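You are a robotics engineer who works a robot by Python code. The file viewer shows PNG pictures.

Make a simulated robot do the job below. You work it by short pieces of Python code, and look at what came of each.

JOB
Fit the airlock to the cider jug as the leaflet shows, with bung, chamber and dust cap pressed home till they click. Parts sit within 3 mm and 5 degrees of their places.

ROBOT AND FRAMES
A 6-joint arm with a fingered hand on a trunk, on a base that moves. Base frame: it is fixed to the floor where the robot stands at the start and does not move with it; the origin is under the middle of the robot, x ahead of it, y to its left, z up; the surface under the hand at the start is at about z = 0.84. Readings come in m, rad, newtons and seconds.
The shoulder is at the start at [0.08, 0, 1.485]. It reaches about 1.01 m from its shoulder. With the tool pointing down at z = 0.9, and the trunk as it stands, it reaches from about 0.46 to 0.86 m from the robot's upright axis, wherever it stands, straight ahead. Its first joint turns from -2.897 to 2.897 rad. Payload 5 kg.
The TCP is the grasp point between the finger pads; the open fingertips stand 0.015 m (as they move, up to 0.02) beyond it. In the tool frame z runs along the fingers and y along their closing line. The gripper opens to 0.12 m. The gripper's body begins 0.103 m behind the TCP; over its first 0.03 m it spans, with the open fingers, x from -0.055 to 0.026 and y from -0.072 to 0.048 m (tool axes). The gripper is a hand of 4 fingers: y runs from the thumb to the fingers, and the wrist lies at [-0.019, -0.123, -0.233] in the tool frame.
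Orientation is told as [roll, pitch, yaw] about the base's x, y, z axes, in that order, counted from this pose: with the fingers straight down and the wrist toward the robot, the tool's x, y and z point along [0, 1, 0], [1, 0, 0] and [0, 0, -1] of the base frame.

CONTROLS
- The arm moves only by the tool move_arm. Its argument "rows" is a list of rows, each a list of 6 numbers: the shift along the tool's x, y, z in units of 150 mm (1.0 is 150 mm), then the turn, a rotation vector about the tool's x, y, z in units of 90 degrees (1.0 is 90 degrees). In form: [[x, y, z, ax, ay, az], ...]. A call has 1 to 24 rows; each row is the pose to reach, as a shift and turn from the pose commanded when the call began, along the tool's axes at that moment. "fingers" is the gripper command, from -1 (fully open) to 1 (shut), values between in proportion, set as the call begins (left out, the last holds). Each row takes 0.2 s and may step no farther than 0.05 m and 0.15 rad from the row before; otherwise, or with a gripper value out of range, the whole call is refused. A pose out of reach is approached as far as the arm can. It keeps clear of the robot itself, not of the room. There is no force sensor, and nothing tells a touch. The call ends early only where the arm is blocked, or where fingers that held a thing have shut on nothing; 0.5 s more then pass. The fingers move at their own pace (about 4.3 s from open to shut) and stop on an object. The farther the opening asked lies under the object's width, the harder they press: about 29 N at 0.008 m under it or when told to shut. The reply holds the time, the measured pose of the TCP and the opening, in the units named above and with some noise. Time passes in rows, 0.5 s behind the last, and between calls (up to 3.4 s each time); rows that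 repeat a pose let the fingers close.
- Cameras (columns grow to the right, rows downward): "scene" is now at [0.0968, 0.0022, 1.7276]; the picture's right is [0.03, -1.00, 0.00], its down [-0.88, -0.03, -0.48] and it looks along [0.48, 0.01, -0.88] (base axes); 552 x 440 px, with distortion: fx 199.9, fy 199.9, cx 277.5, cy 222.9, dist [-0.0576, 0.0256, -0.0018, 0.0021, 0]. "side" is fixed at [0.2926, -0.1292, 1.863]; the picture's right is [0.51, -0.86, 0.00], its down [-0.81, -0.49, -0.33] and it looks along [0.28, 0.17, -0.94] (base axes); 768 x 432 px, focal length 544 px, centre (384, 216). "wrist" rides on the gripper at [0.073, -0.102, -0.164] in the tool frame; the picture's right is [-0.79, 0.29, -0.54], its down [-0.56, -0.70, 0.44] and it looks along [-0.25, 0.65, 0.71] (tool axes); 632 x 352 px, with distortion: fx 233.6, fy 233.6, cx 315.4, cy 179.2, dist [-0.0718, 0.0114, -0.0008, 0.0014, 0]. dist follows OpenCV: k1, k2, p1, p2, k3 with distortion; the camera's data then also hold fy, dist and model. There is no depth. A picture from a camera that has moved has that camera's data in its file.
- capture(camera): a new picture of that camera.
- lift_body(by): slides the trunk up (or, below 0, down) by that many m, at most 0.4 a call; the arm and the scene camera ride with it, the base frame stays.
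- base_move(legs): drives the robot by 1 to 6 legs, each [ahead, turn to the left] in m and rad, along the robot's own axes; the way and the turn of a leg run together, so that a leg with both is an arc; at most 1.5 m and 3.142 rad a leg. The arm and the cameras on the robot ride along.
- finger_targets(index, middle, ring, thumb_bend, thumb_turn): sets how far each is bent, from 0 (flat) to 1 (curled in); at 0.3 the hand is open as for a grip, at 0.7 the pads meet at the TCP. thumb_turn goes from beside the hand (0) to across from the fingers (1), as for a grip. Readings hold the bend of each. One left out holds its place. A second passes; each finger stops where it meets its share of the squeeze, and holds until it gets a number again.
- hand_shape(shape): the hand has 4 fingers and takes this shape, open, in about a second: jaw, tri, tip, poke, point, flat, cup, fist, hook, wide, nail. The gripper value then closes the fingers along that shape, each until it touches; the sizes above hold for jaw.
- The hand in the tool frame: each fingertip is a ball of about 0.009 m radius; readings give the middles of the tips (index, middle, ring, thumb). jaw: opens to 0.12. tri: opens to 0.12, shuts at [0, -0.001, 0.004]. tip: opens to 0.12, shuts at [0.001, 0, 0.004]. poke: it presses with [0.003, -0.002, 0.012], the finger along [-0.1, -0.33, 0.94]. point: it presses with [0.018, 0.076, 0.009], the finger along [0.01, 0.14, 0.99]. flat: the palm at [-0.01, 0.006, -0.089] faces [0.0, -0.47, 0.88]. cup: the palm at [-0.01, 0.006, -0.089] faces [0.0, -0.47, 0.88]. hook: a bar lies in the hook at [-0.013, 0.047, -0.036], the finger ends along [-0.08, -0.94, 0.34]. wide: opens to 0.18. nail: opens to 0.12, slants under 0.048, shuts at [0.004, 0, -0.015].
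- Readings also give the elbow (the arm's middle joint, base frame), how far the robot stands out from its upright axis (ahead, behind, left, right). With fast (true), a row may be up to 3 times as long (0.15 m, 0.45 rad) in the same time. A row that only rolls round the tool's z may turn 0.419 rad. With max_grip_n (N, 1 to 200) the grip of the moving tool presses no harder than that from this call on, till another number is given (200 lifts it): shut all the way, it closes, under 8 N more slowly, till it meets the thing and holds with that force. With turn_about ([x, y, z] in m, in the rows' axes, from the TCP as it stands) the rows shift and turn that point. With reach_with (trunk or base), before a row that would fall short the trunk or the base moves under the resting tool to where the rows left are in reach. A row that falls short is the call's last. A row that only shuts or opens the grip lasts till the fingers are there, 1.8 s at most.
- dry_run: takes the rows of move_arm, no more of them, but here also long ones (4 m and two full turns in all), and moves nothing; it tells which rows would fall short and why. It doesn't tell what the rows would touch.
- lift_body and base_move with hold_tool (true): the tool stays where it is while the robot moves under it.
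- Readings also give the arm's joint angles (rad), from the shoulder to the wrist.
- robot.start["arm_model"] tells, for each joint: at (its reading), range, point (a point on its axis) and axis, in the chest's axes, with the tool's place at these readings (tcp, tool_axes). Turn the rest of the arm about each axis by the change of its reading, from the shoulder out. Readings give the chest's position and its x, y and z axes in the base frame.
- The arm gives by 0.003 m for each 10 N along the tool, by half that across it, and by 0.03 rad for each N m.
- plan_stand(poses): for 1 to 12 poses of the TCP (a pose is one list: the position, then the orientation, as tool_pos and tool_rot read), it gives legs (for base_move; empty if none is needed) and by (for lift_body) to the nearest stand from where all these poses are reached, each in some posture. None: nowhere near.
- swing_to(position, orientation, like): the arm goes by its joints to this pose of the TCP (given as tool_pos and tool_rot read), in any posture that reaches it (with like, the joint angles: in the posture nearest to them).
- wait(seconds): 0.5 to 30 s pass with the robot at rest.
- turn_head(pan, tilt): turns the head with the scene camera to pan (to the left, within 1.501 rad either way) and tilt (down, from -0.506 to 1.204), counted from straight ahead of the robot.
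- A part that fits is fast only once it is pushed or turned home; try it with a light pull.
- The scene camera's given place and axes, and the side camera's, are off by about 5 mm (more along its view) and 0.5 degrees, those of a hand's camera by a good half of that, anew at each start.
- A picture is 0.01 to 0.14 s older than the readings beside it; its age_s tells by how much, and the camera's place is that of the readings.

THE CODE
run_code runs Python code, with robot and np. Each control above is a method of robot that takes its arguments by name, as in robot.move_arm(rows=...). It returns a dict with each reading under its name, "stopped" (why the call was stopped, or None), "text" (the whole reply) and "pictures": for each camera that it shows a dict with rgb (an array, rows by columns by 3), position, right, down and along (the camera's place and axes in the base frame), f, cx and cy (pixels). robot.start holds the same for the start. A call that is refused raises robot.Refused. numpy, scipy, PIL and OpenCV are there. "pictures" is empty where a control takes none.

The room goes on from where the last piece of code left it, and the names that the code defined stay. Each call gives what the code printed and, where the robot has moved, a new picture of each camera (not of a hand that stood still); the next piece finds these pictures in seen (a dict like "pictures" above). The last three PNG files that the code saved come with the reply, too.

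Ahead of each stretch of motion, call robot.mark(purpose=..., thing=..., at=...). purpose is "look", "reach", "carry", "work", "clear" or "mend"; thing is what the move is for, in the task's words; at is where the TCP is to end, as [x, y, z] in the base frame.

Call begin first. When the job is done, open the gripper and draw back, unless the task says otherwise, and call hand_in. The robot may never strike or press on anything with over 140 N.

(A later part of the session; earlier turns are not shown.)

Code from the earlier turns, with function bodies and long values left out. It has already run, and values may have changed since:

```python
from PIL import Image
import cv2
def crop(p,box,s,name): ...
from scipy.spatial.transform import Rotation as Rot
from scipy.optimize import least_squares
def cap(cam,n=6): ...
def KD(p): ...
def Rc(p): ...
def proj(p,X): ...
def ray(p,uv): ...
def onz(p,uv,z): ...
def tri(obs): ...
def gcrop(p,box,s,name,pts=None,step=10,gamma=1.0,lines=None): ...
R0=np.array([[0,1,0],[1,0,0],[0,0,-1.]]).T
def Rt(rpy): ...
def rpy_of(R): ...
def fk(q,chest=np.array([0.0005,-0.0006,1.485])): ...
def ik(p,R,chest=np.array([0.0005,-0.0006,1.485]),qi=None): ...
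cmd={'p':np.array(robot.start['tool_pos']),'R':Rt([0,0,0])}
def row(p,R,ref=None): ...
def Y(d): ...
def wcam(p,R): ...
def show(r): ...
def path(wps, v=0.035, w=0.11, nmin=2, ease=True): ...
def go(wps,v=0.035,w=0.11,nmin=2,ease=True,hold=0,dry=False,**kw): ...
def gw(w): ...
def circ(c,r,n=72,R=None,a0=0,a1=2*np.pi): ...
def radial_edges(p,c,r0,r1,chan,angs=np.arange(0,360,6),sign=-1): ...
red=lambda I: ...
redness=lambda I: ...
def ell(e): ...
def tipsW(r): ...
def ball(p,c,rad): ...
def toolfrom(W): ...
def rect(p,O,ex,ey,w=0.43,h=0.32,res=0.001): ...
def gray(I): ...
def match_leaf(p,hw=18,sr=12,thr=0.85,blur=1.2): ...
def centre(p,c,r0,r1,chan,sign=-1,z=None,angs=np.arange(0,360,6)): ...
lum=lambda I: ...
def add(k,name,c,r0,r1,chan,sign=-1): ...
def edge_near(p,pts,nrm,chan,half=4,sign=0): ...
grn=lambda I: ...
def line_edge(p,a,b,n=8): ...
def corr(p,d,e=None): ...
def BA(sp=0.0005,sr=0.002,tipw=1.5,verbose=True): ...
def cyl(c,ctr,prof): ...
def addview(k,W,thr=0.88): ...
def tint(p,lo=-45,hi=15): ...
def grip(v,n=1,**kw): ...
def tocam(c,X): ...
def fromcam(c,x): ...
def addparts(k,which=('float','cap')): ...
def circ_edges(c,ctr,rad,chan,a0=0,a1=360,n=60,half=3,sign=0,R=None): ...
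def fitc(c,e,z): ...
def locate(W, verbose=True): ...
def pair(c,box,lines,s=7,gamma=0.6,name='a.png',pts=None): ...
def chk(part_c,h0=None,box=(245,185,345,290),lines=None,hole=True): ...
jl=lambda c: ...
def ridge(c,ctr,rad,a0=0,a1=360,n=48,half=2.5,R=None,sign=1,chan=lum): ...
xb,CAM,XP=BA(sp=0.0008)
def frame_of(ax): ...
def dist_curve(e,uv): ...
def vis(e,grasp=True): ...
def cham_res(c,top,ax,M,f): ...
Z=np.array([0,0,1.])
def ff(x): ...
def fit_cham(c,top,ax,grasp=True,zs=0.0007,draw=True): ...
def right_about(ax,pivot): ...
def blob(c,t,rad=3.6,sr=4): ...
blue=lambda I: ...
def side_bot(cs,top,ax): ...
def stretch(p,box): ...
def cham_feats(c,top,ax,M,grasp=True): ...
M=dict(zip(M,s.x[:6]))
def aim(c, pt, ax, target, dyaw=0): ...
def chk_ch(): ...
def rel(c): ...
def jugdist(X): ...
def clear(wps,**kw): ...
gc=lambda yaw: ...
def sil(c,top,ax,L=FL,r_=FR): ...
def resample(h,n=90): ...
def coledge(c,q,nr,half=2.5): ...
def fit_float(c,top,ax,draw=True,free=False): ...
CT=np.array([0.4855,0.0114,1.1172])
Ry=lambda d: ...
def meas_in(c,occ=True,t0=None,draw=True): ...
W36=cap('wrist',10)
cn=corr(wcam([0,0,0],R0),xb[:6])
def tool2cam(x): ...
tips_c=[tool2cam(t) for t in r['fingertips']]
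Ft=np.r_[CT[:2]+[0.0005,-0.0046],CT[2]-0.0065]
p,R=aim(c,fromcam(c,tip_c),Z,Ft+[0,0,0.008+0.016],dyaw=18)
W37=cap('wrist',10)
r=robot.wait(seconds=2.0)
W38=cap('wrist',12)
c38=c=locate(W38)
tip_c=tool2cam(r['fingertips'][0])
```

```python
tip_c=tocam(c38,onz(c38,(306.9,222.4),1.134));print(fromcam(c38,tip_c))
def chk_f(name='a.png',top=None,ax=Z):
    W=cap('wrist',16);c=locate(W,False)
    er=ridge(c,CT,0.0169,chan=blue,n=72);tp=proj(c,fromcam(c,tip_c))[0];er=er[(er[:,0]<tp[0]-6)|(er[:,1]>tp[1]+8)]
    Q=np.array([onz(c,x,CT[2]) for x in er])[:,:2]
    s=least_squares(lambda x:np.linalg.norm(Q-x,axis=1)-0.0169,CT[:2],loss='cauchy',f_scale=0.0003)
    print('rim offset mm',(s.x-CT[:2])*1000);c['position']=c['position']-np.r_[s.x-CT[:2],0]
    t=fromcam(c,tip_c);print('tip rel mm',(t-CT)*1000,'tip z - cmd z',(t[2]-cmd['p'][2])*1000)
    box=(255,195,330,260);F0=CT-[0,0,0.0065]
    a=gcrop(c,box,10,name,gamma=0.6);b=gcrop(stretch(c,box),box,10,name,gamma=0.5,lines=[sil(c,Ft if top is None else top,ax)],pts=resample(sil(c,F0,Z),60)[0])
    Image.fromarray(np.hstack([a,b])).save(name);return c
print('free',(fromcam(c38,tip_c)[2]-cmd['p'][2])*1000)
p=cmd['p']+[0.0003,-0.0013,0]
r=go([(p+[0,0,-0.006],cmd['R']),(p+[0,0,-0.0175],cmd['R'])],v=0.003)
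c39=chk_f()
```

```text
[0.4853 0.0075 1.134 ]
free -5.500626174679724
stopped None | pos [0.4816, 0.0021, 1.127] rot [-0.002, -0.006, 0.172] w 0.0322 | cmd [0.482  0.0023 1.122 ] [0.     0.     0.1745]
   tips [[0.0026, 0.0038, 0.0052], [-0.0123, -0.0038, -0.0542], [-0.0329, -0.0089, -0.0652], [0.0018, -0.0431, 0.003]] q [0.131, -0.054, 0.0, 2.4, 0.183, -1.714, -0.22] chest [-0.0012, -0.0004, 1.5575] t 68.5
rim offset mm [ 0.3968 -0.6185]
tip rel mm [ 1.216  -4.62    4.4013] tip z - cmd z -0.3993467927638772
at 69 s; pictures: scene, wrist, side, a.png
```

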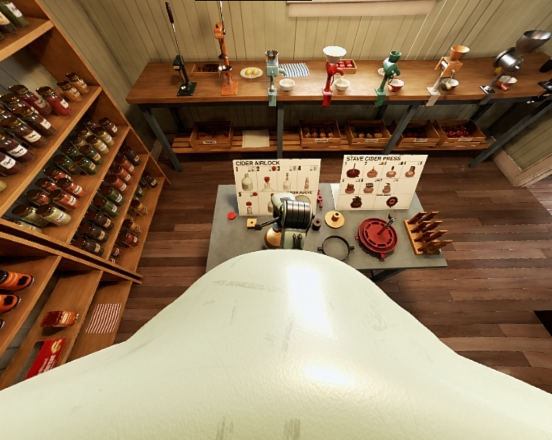

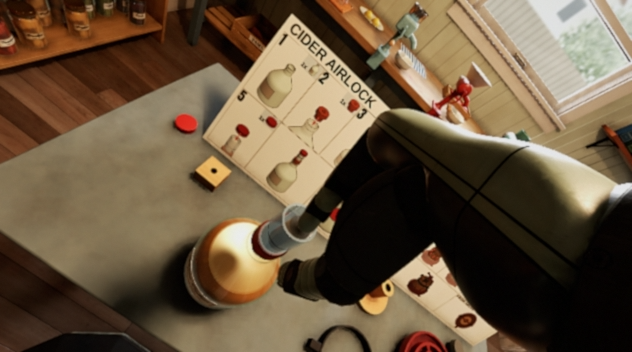

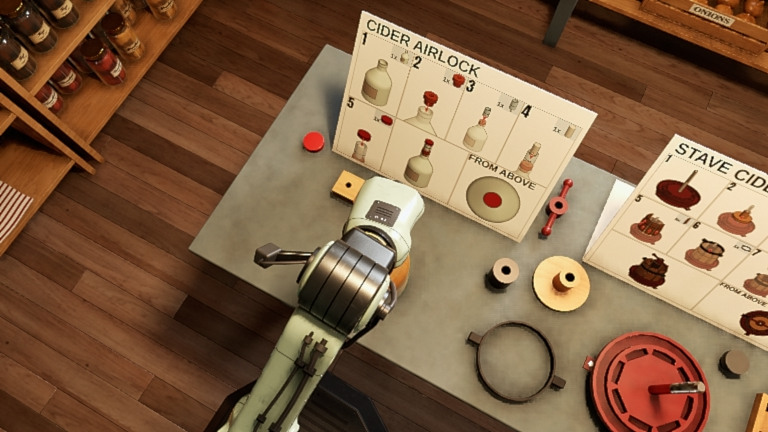

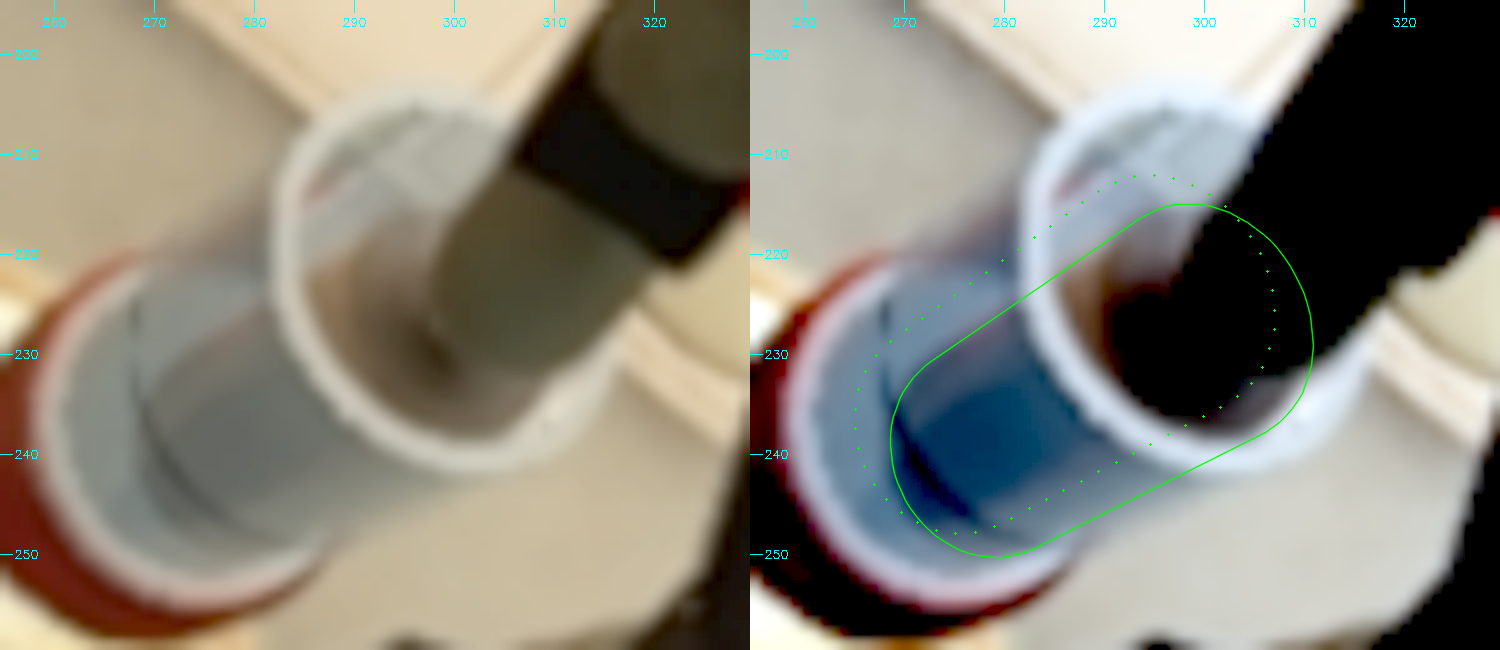

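```python
tip_c=tocam(c38,onz(c38,(306.9,222.4),1.1315))
r=go([(np.r_[cmd['p'][:2],1.1245],cmd['R']),(np.r_[cmd['p'][:2]+[0.0014,0.0032],1.125],cmd['R'])],v=0.0016)
c40=chk_f()
```

```text
stopped None | pos [0.4829, 0.0067, 1.1269] rot [0.0, -0.001, 0.172] w 0.0367 | cmd [0.4834 0.0055 1.125 ] [0.     0.     0.1745]
   tips [[0.0032, 0.0044, 0.0039], [-0.0123, -0.0038, -0.0542], [-0.0329, -0.0089, -0.0652], [0.0009, -0.0468, 0.0028]] q [0.119, -0.051, 0.0, 2.4, 0.175, -1.721, -0.209] chest [-0.0008, -0.0005, 1.5574] t 69.8
rim offset mm [-0.4429 -0.2179]
tip rel mm [ 4.0903 -2.5965  1.3259] tip z - cmd z -6.474093973359851
at 70 s; pictures: scene, wrist, side, a.png
```

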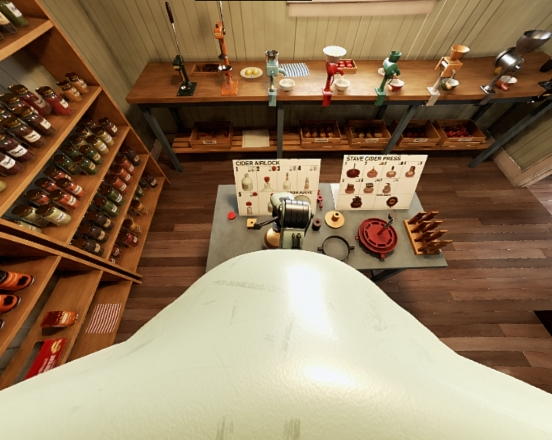

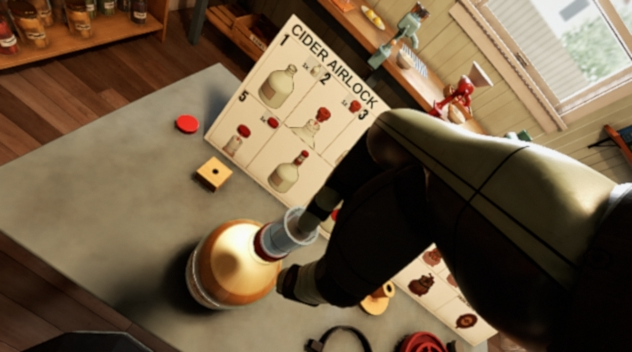

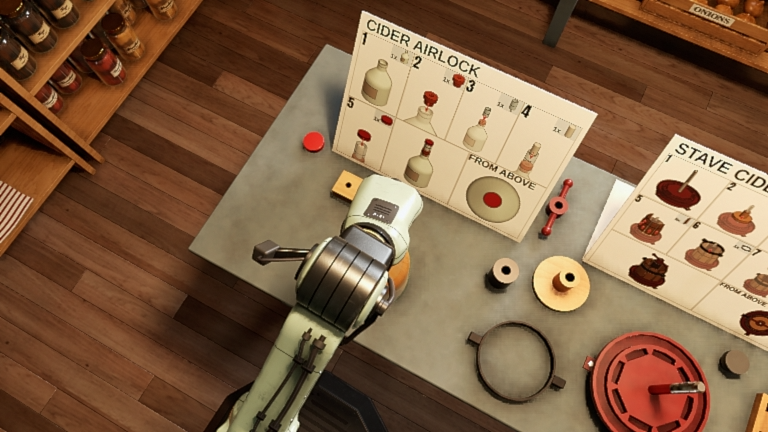

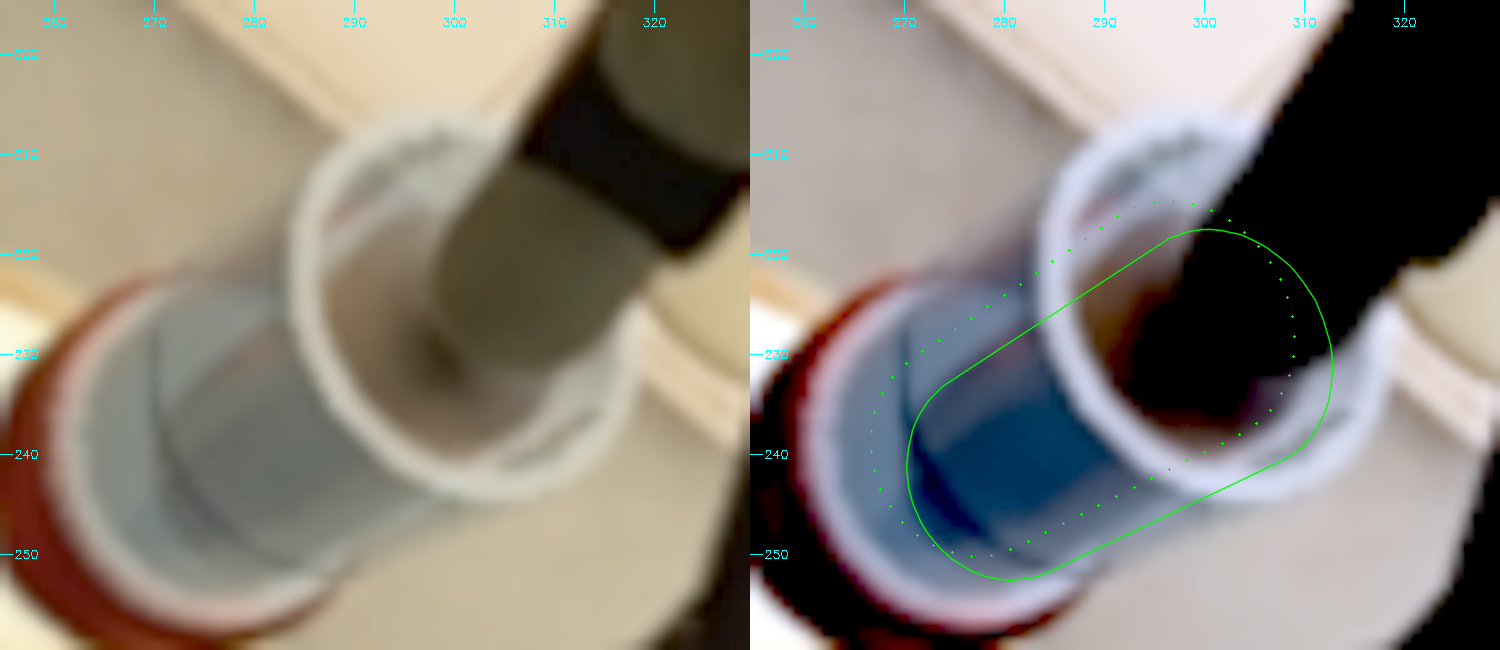

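```python
def spin(deg,d=(0,0,0),tip=(0.0032,0.0048,0.0),n=3):
    piv=cmd['p']+cmd['R']@np.array(tip);w=[]
    for k in range(1,n+1):
        Rz=Rot.from_rotvec([0,0,np.radians(deg)*k/n]).as_matrix();w.append((piv+Rz@(cmd['p']-piv)+np.array(d)*k/n,Rz@cmd['R']))
    return go(w,v=0.003,w=0.06)
r=spin(-14,(0.0003,-0.0006,0))
c41=chk_f()
```

```text
stopped None | pos [0.4832, 0.007, 1.1262] rot [0.003, -0.003, -0.066] w 0.0362 | cmd [0.4828 0.0061 1.125 ] [ 0.      0.     -0.0698]
   tips [[0.0029, 0.0037, 0.0036], [-0.0123, -0.0038, -0.0542], [-0.0329, -0.0089, -0.0652], [0.0009, -0.0468, 0.0028]] q [0.019, -0.075, 0.0, 2.421, -0.026, -1.698, 0.037] chest [-0.0008, -0.0005, 1.5574] t 71.3
rim offset mm [-0.7155  0.5257]
tip rel mm [ 3.8772 -3.5321  0.9217] tip z - cmd z -6.878324019118809
at 71 s; pictures: scene, wrist, side, a.png
```

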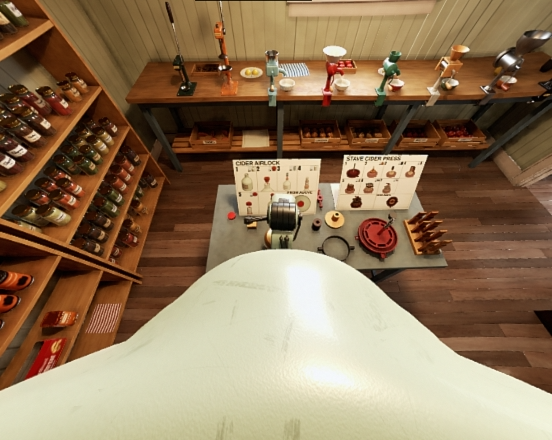

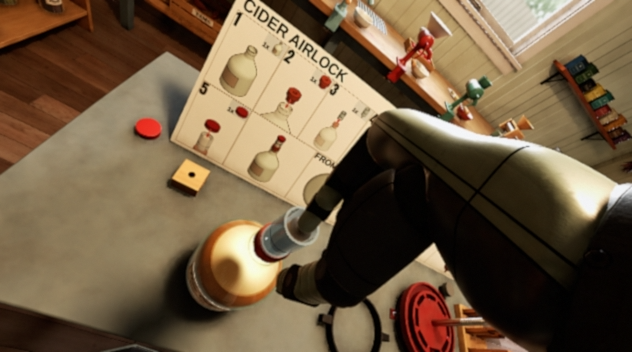

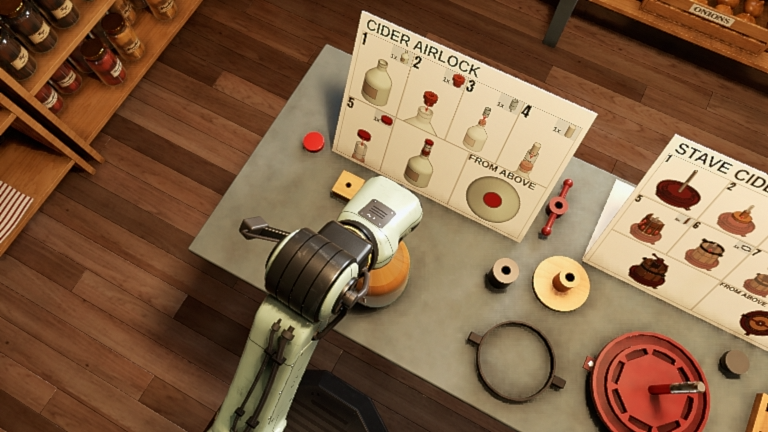

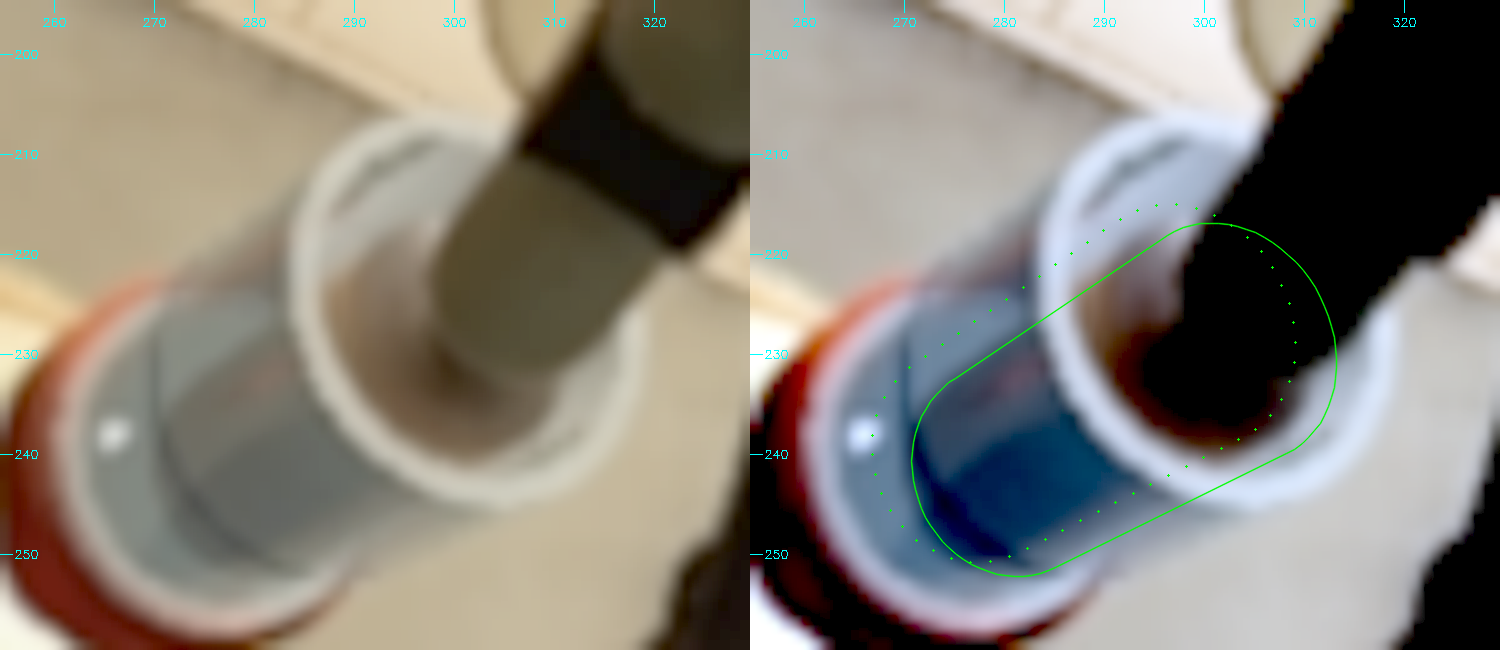

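```python
from matplotlib.path import Path as MP
def fit_in(c,b0,t0,hastip=True):
    I=lum(c['rgbf']);zb=CT[2]-0.0535;zt=CT[2]-0.0062
    uu,vv=np.meshgrid(np.arange(235,335),np.arange(190,290));Pp=np.c_[uu.ravel(),vv.ravel()].astype(float)
    inner=sil(c,CT,Z,L=0.0525,r_=0.0148);rim=proj(c,circ(CT,0.017));ln=proj(c,circ(CT-[0,0,M['hl']],M['rl']))
    m=MP(inner).contains_points(Pp)&~MP(proj(c,circ(CT,0.0205))).contains_points(Pp)
    Q=Pp[m];val=I[Q[:,1].astype(int),Q[:,0].astype(int)];ok=(val<np.percentile(val,90)+8)&(val>np.median(val)*0.6);Q=Q[ok];val=val[ok]
    dl=dist_curve(Q,ln);g=np.exp(-dl**2/(2*0.8**2));X0=np.c_[np.ones(len(Q)),Q-Q.mean(0),g,g*dl,g*dl**2]
    def top_edges(t):
        e,st=circ_edges(c,np.r_[CT[:2]+t,zt],0.0112,lambda I:I[...,2]-0.4*I[...,0],n=72,half=2,sign=1)
        ct=proj(c,np.r_[CT[:2]+t,zt])[0];dn=proj(c,np.r_[CT[:2]+t,zb])[0]-ct;dn/=np.linalg.norm(dn)
        k=((e-ct)@dn<1)&(np.abs(dist_curve(e,rim))>2.6)
        if hastip:
            tp=np.array([306.5,223]);d=np.array([0.6,-0.8]);a=np.clip((e-tp)@d,0,None);k&=np.linalg.norm(e-tp-a[:,None]*d,axis=1)>10.5
        return e[k]
    t=np.array(t0)/1000
    for _ in range(3):
        e=top_edges(t);t=least_squares(lambda x:np.r_[dist_curve(e,proj(c,circ(np.r_[CT[:2]+x,zt],0.0112))),(x-np.array(t0)/1000)*200],t,loss='cauchy',f_scale=0.4,x_scale=0.001).x
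    top=np.r_[CT[:2]+t,zt]
    def f(b):
        ax=top-np.r_[CT[:2]+b,zb];h=sil(c,top,ax);d=dist_curve(Q,h);X=np.c_[X0,np.tanh(d/1.0)]
        return X@np.linalg.lstsq(X,val,rcond=None)[0]-val
    best=min((least_squares(f,np.array(b)/1000,loss='soft_l1',f_scale=3,x_scale=0.001,diff_step=None) for b in(b0,(0,0),(-2,-2),(2,-2))),key=lambda s:s.cost)
    print('foot mm',best.x*1000,np.linalg.norm(best.x)*1000,'top mm',t*1000,len(e))
    return top,top-np.r_[CT[:2]+best.x,zb]
def view_in(c,top,ax,box=(258,205,322,260),s=7.5):
    I=lum(c['rgbf']);u=proj(c,CT-[0,0,0.045])[0].astype(int);m=np.median(I[u[1]-10:u[1]+10,u[0]-14:u[0]+4])
    G=np.repeat(np.clip((I-m*0.65)/(m*0.75)*255,0,255).astype(np.uint8)[...,None],3,2)
    return np.vstack([gcrop(G,box,s,'a.png'),gcrop(G,box,s,'a.png',lines=[sil(c,top,ax)])])
out=[]
for c,t0 in((c39,(0.5,-4.6)),(c40,(1.8,-1)),(c41,(1,-1.5))):
    out.append(view_in(c,*fit_in(c,(0.5,-4.6),t0)))
Image.fromarray(np.hstack(out)).save('a.png')
```

```text
Traceback (most recent call last):
  File "code60", line 2, in <module>
    from matplotlib.path import Path as MP
ModuleNotFoundError: No module named 'matplotlib'
at 71 s; pictures: none, as the robot has not moved
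```

```python
def inside(poly,Pp):
    poly=poly.astype(np.float32);return np.array([cv2.pointPolygonTest(poly,(float(a),float(b)),False)>0 for a,b in Pp])
def fit_in(c,b0,t0,hastip=True):
    I=lum(c['rgbf']).astype(float);zb=CT[2]-0.0535;zt=CT[2]-0.0062
    uu,vv=np.meshgrid(np.arange(235,335),np.arange(190,290));Pp=np.c_[uu.ravel(),vv.ravel()].astype(float)
    inner=sil(c,CT,Z,L=0.0525,r_=0.0148);rim=proj(c,circ(CT,0.017));ln=proj(c,circ(CT-[0,0,M['hl']],M['rl']))
    m=inside(inner,Pp)&~inside(proj(c,circ(CT,0.0205)),Pp)
    Q=Pp[m];val=I[Q[:,1].astype(int),Q[:,0].astype(int)];ok=(val<np.percentile(val,90)+8)&(val>np.median(val)*0.6);Q=Q[ok];val=val[ok]
    dl=dist_curve(Q,ln);g=np.exp(-dl**2/(2*0.8**2));X0=np.c_[np.ones(len(Q)),Q-Q.mean(0),g,g*dl,g*dl**2]
    def top_edges(t):
        e,st=circ_edges(c,np.r_[CT[:2]+t,zt],0.0112,lambda I:I[...,2]-0.4*I[...,0],n=72,half=2,sign=1)
        ct=proj(c,np.r_[CT[:2]+t,zt])[0];dn=proj(c,np.r_[CT[:2]+t,zb])[0]-ct;dn/=np.linalg.norm(dn)
        k=((e-ct)@dn<1)&(np.abs(dist_curve(e,rim))>2.6)
        if hastip:
            tp=np.array([306.5,223]);d=np.array([0.6,-0.8]);a=np.clip((e-tp)@d,0,None);k&=np.linalg.norm(e-tp-a[:,None]*d,axis=1)>10.5
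        return e[k]
    t=np.array(t0)/1000
    for _ in range(3):
        e=top_edges(t);t=least_squares(lambda x:np.r_[dist_curve(e,proj(c,circ(np.r_[CT[:2]+x,zt],0.0112))),(x-np.array(t0)/1000)*200],t,loss='cauchy',f_scale=0.4,x_scale=0.001).x
    top=np.r_[CT[:2]+t,zt]
    def f(b):
        ax=top-np.r_[CT[:2]+b,zb];h=sil(c,top,ax);d=dist_curve(Q,h);X=np.c_[X0,np.tanh(d/1.0)]
        return X@np.linalg.lstsq(X,val,rcond=None)[0]-val
    best=min((least_squares(f,np.array(b)/1000,loss='soft_l1',f_scale=3,x_scale=0.001) for b in(b0,(0.1,0.1),(-2,-2),(2,-2))),key=lambda s:s.cost)
    print('foot mm',best.x*1000,np.linalg.norm(best.x)*1000,'top mm',t*1000,len(e))
    return top,top-np.r_[CT[:2]+best.x,zb]
def view_in(c,top,ax,box=(258,205,322,260),s=7.5):
    I=lum(c['rgbf']);u=proj(c,CT-[0,0,0.045])[0].astype(int);m=np.median(I[u[1]-10:u[1]+10,u[0]-14:u[0]+4])
    G=np.repeat(np.clip((I-m*0.65)/(m*0.75)*255,0,255).astype(np.uint8)[...,None],3,2)
    return np.vstack([gcrop(G,box,s,'a.png'),gcrop(G,box,s,'a.png',lines=[sil(c,top,ax)])])
out=[]
for c,t0 in((c39,(0.5,-4.6)),(c40,(1.8,-1)),(c41,(1,-1.5))):
    out.append(view_in(c,*fit_in(c,(0.5,-4.6),t0)))
Image.fromarray(np.hstack(out)).save('a.png')
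```

```text
foot mm [-0.2487 -4.0036] 4.011336834656757 top mm [-0.4591 -3.9523] 14
foot mm [ 0.7471 -3.4609] 3.540618247842632 top mm [ 0.4824 -1.5215] 15
foot mm [ 0.7037 -3.1002] 3.1790921219203683 top mm [ 0.2874 -2.3448] 12
at 71 s; pictures: a.png
```

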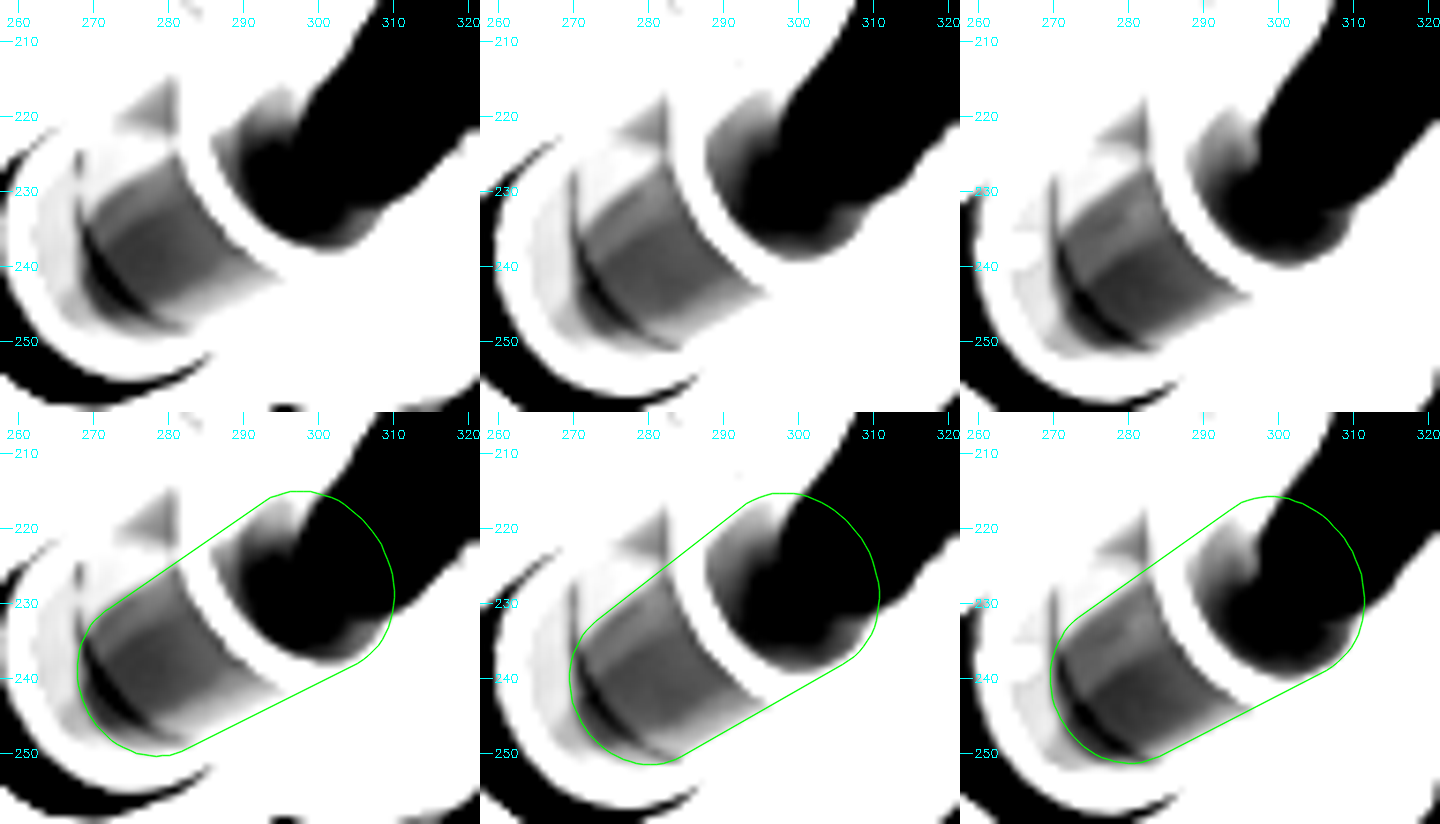

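```python
r=go([(cmd['p']+[0.0035,0.002,0],cmd['R'])],v=0.0016)
c42=chk_f('b.png');F42=fit_in(c42,(0.7,-3.1),(3,-1))
Image.fromarray(view_in(c42,*F42,s=10)).save('a.png')
```

```text
stopped None | pos [0.4864, 0.0079, 1.1251] rot [0.001, -0.003, -0.066] w 0.0354 | cmd [0.4863 0.0081 1.125 ] [ 0.      0.     -0.0698]
   tips [[0.0045, 0.0031, 0.004], [-0.0123, -0.0038, -0.0542], [-0.0329, -0.0089, -0.0652], [0.0009, -0.0468, 0.0028]] q [0.012, -0.066, 0.0, 2.412, -0.031, -1.698, 0.04] chest [0.0001, -0.0005, 1.5574] t 72.4
rim offset mm [-0.0803 -0.0674]
tip rel mm [ 7.0274 -1.4604  1.309 ] tip z - cmd z -6.49101824727949
foot mm [ 0.9018 -3.3208] 3.441088972616579 top mm [1.9232 0.1842] 14
at 72 s; pictures: scene, wrist, side, b.png, a.png
```

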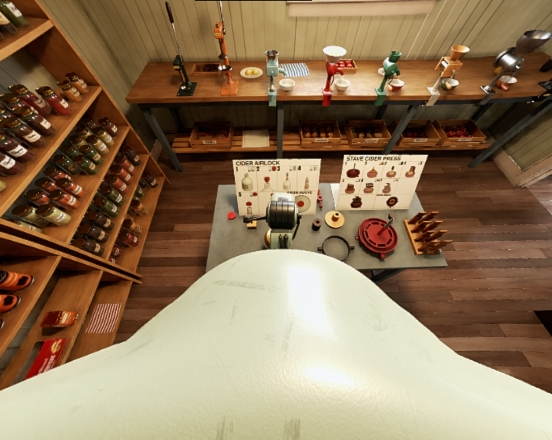

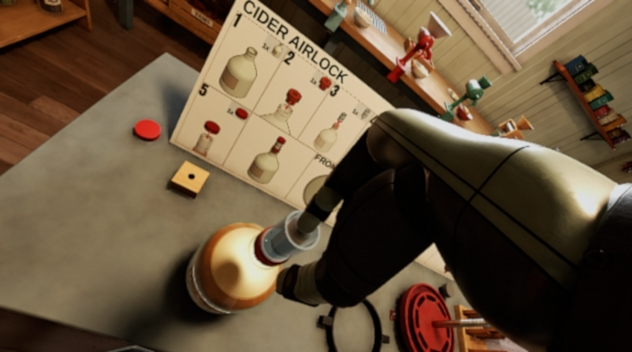

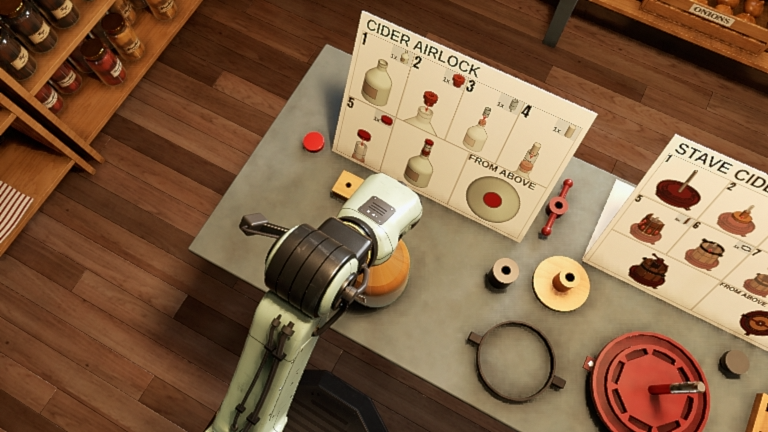

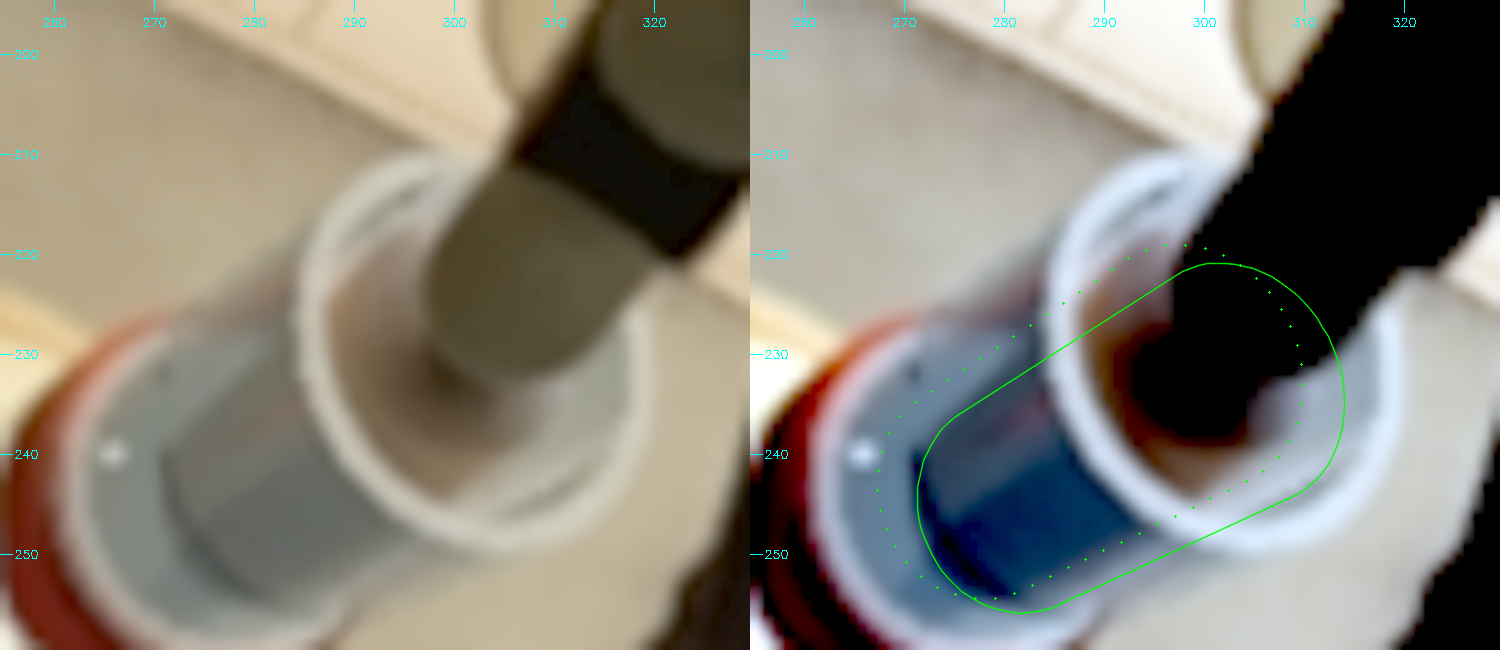

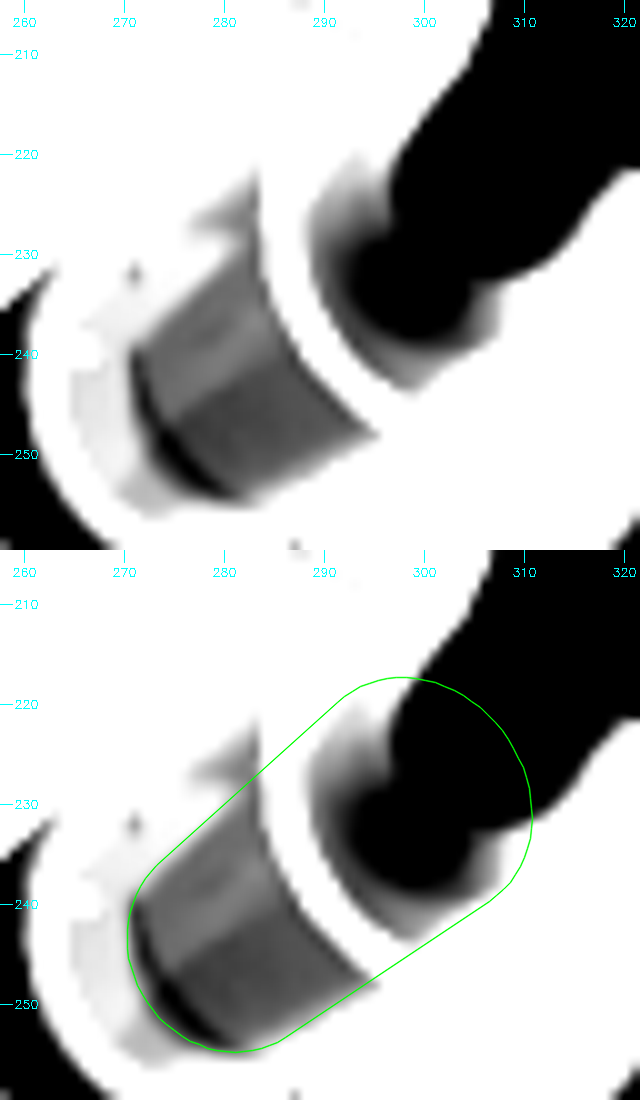

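```python
r=spin(-16,(0.0009,-0.0007,-0.0003),tip=(0.0042,0.0035,0))
c43=chk_f('b.png');F43=fit_in(c43,(0.7,-3.1),(2.5,-0.5))
Image.fromarray(np.hstack([view_in(c42,*F42,s=10),view_in(c43,*F43,s=10)])).save('a.png')
```

```text
stopped None | pos [0.485, 0.0092, 1.125] rot [0.003, -0.002, -0.352] w 0.0346 | cmd [0.4863 0.0085 1.1247] [ 0.      0.     -0.3491]
   tips [[0.0045, 0.0035, 0.0032], [-0.0123, -0.0038, -0.0542], [-0.0329, -0.0089, -0.0652], [0.0009, -0.0468, 0.0028]] q [-0.113, -0.059, 0.0, 2.403, -0.278, -1.74, 0.335] chest [0.0, -0.0005, 1.5574] t 74.0
rim offset mm [0.3139 0.0917]
tip rel mm [ 6.5221 -3.0507  1.2555] tip z - cmd z -6.244529002696453
foot mm [-0.1249 -3.1849] 3.1873517995844054 top mm [ 2.007  -1.4227] 14
at 74 s; pictures: scene, wrist, side, b.png, a.png
```

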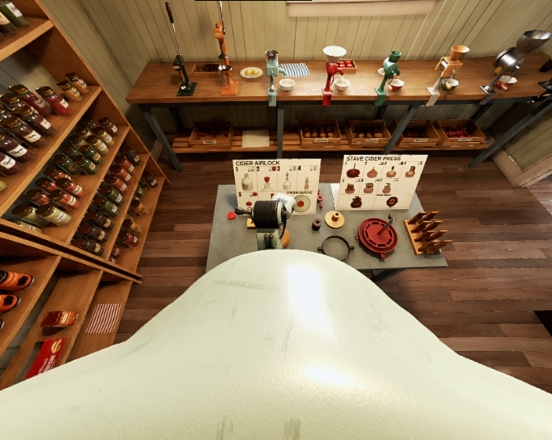

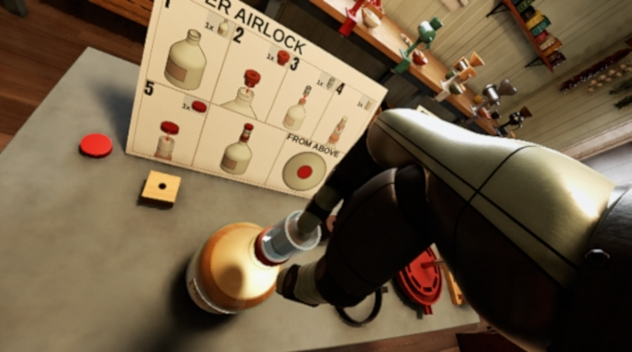

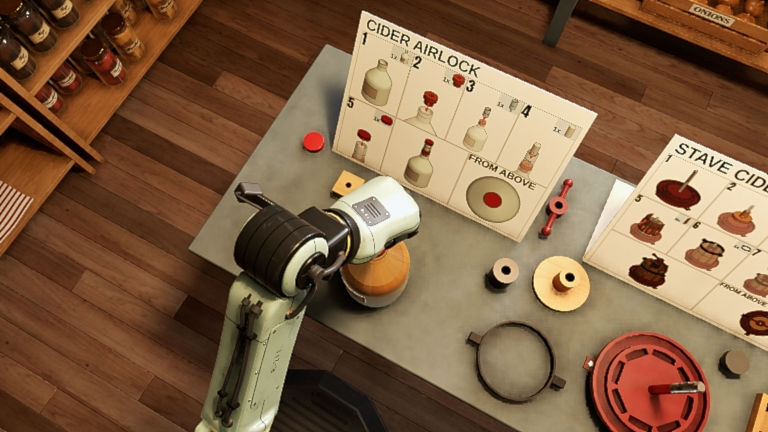

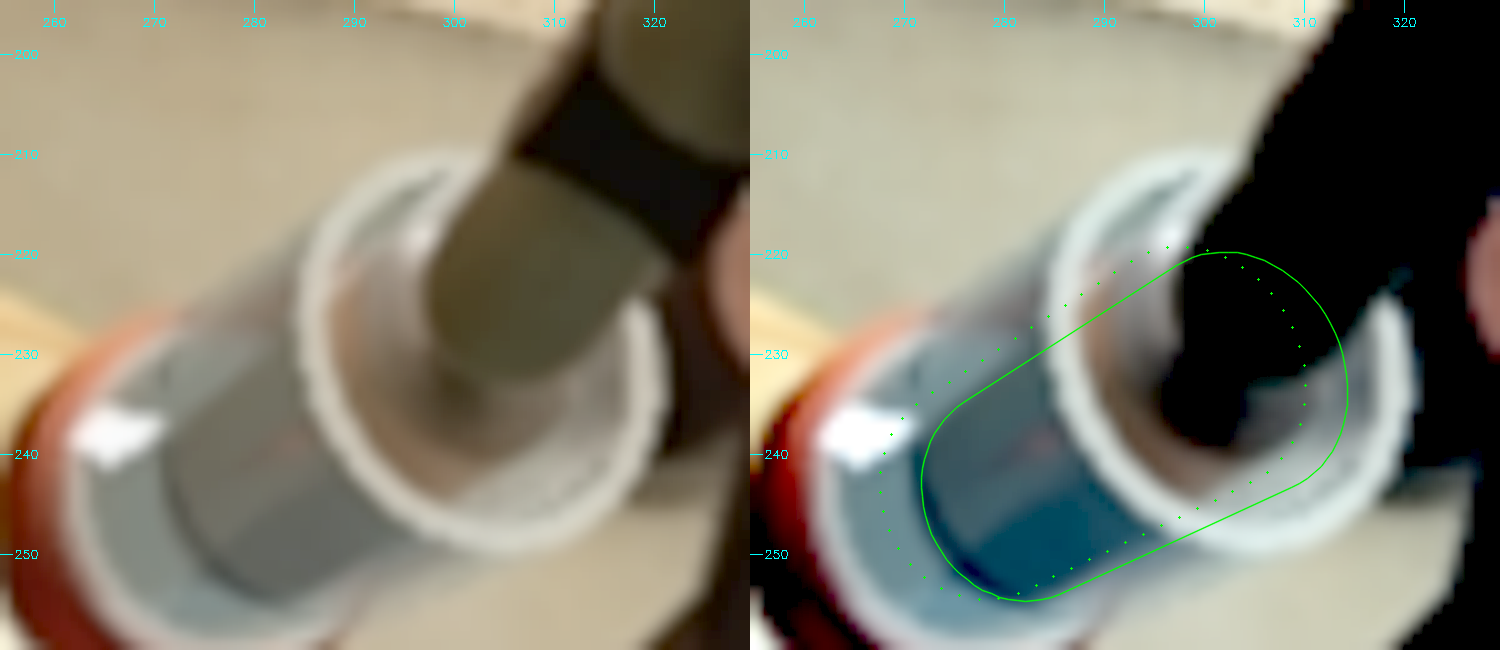

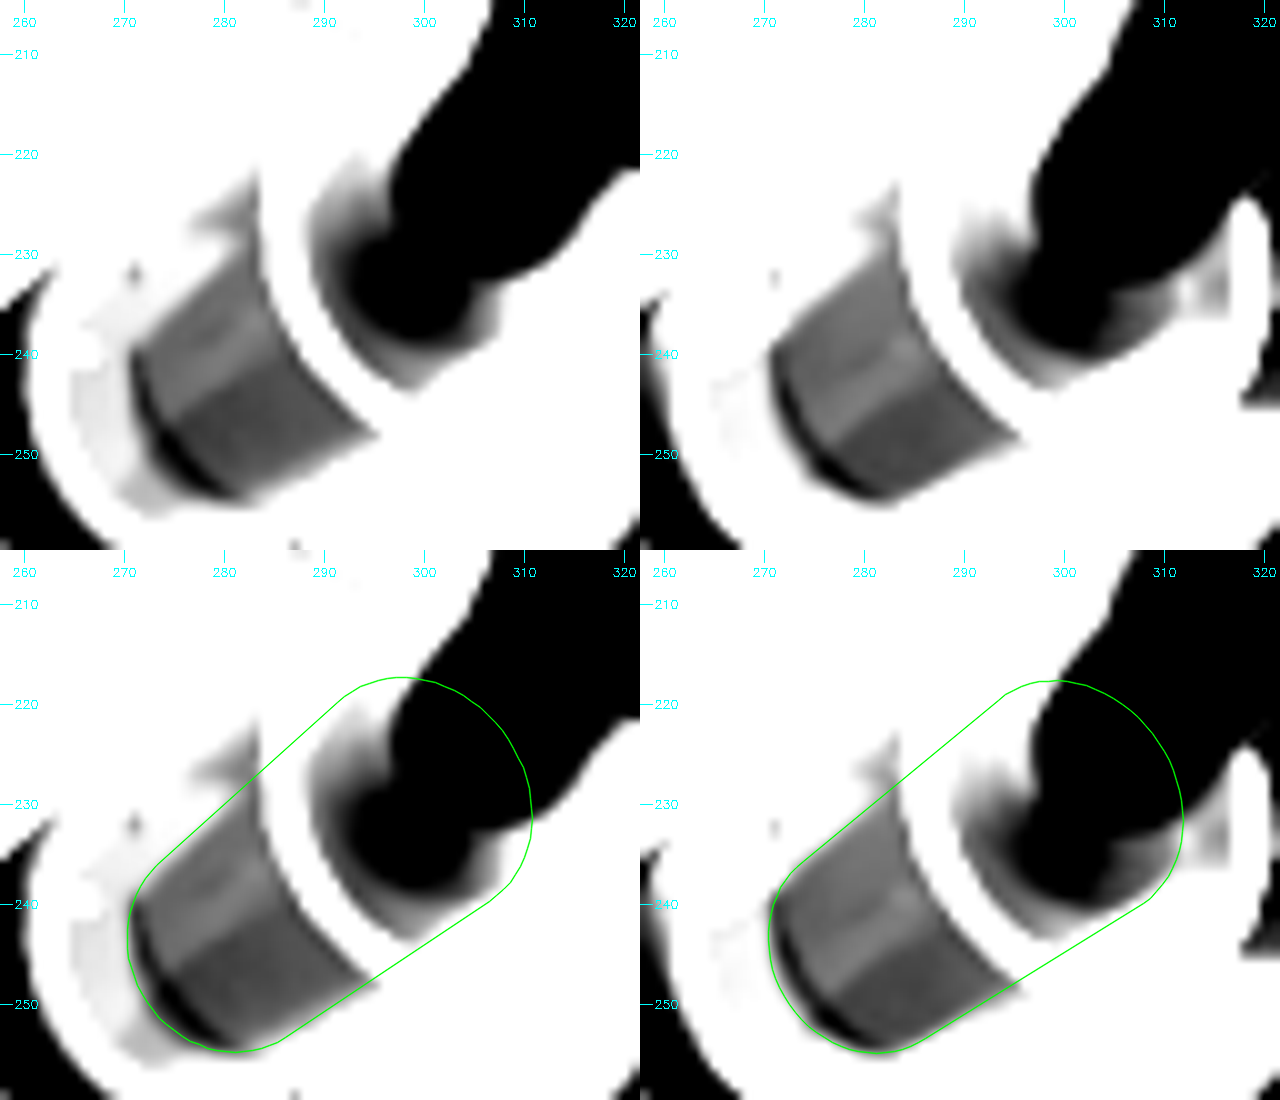

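```python
r=go([(cmd['p']+[-0.007,0,0.0003],cmd['R'])],v=0.0025)
c44=chk_f('b.png');F44=fit_in(c44,(0,-3.2),(-3.5,-1.5))
Image.fromarray(np.hstack([view_in(c43,*F43,s=10),view_in(c44,*F44,s=10)])).save('a.png')
```

```text
stopped None | pos [0.4796, 0.0088, 1.1259] rot [0.003, -0.004, -0.353] w 0.0353 | cmd [0.4793 0.0085 1.125 ] [ 0.      0.     -0.3491]
   tips [[0.0042, 0.0024, 0.0038], [-0.0123, -0.0038, -0.0542], [-0.0329, -0.0089, -0.0652], [0.0009, -0.0468, 0.0028]] q [-0.117, -0.073, 0.0, 2.421, -0.279, -1.742, 0.335] chest [0.0, -0.0005, 1.5574] t 75.0
rim offset mm [-0.6067  0.191 ]
tip rel mm [ 1.104  -3.6615  0.9816] tip z - cmd z -6.8183502427261455
foot mm [ 0.0952 -3.1112] 3.1126577135350204 top mm [-4.0616 -0.3601] 14
at 75 s; pictures: scene, wrist, side, b.png, a.png
```

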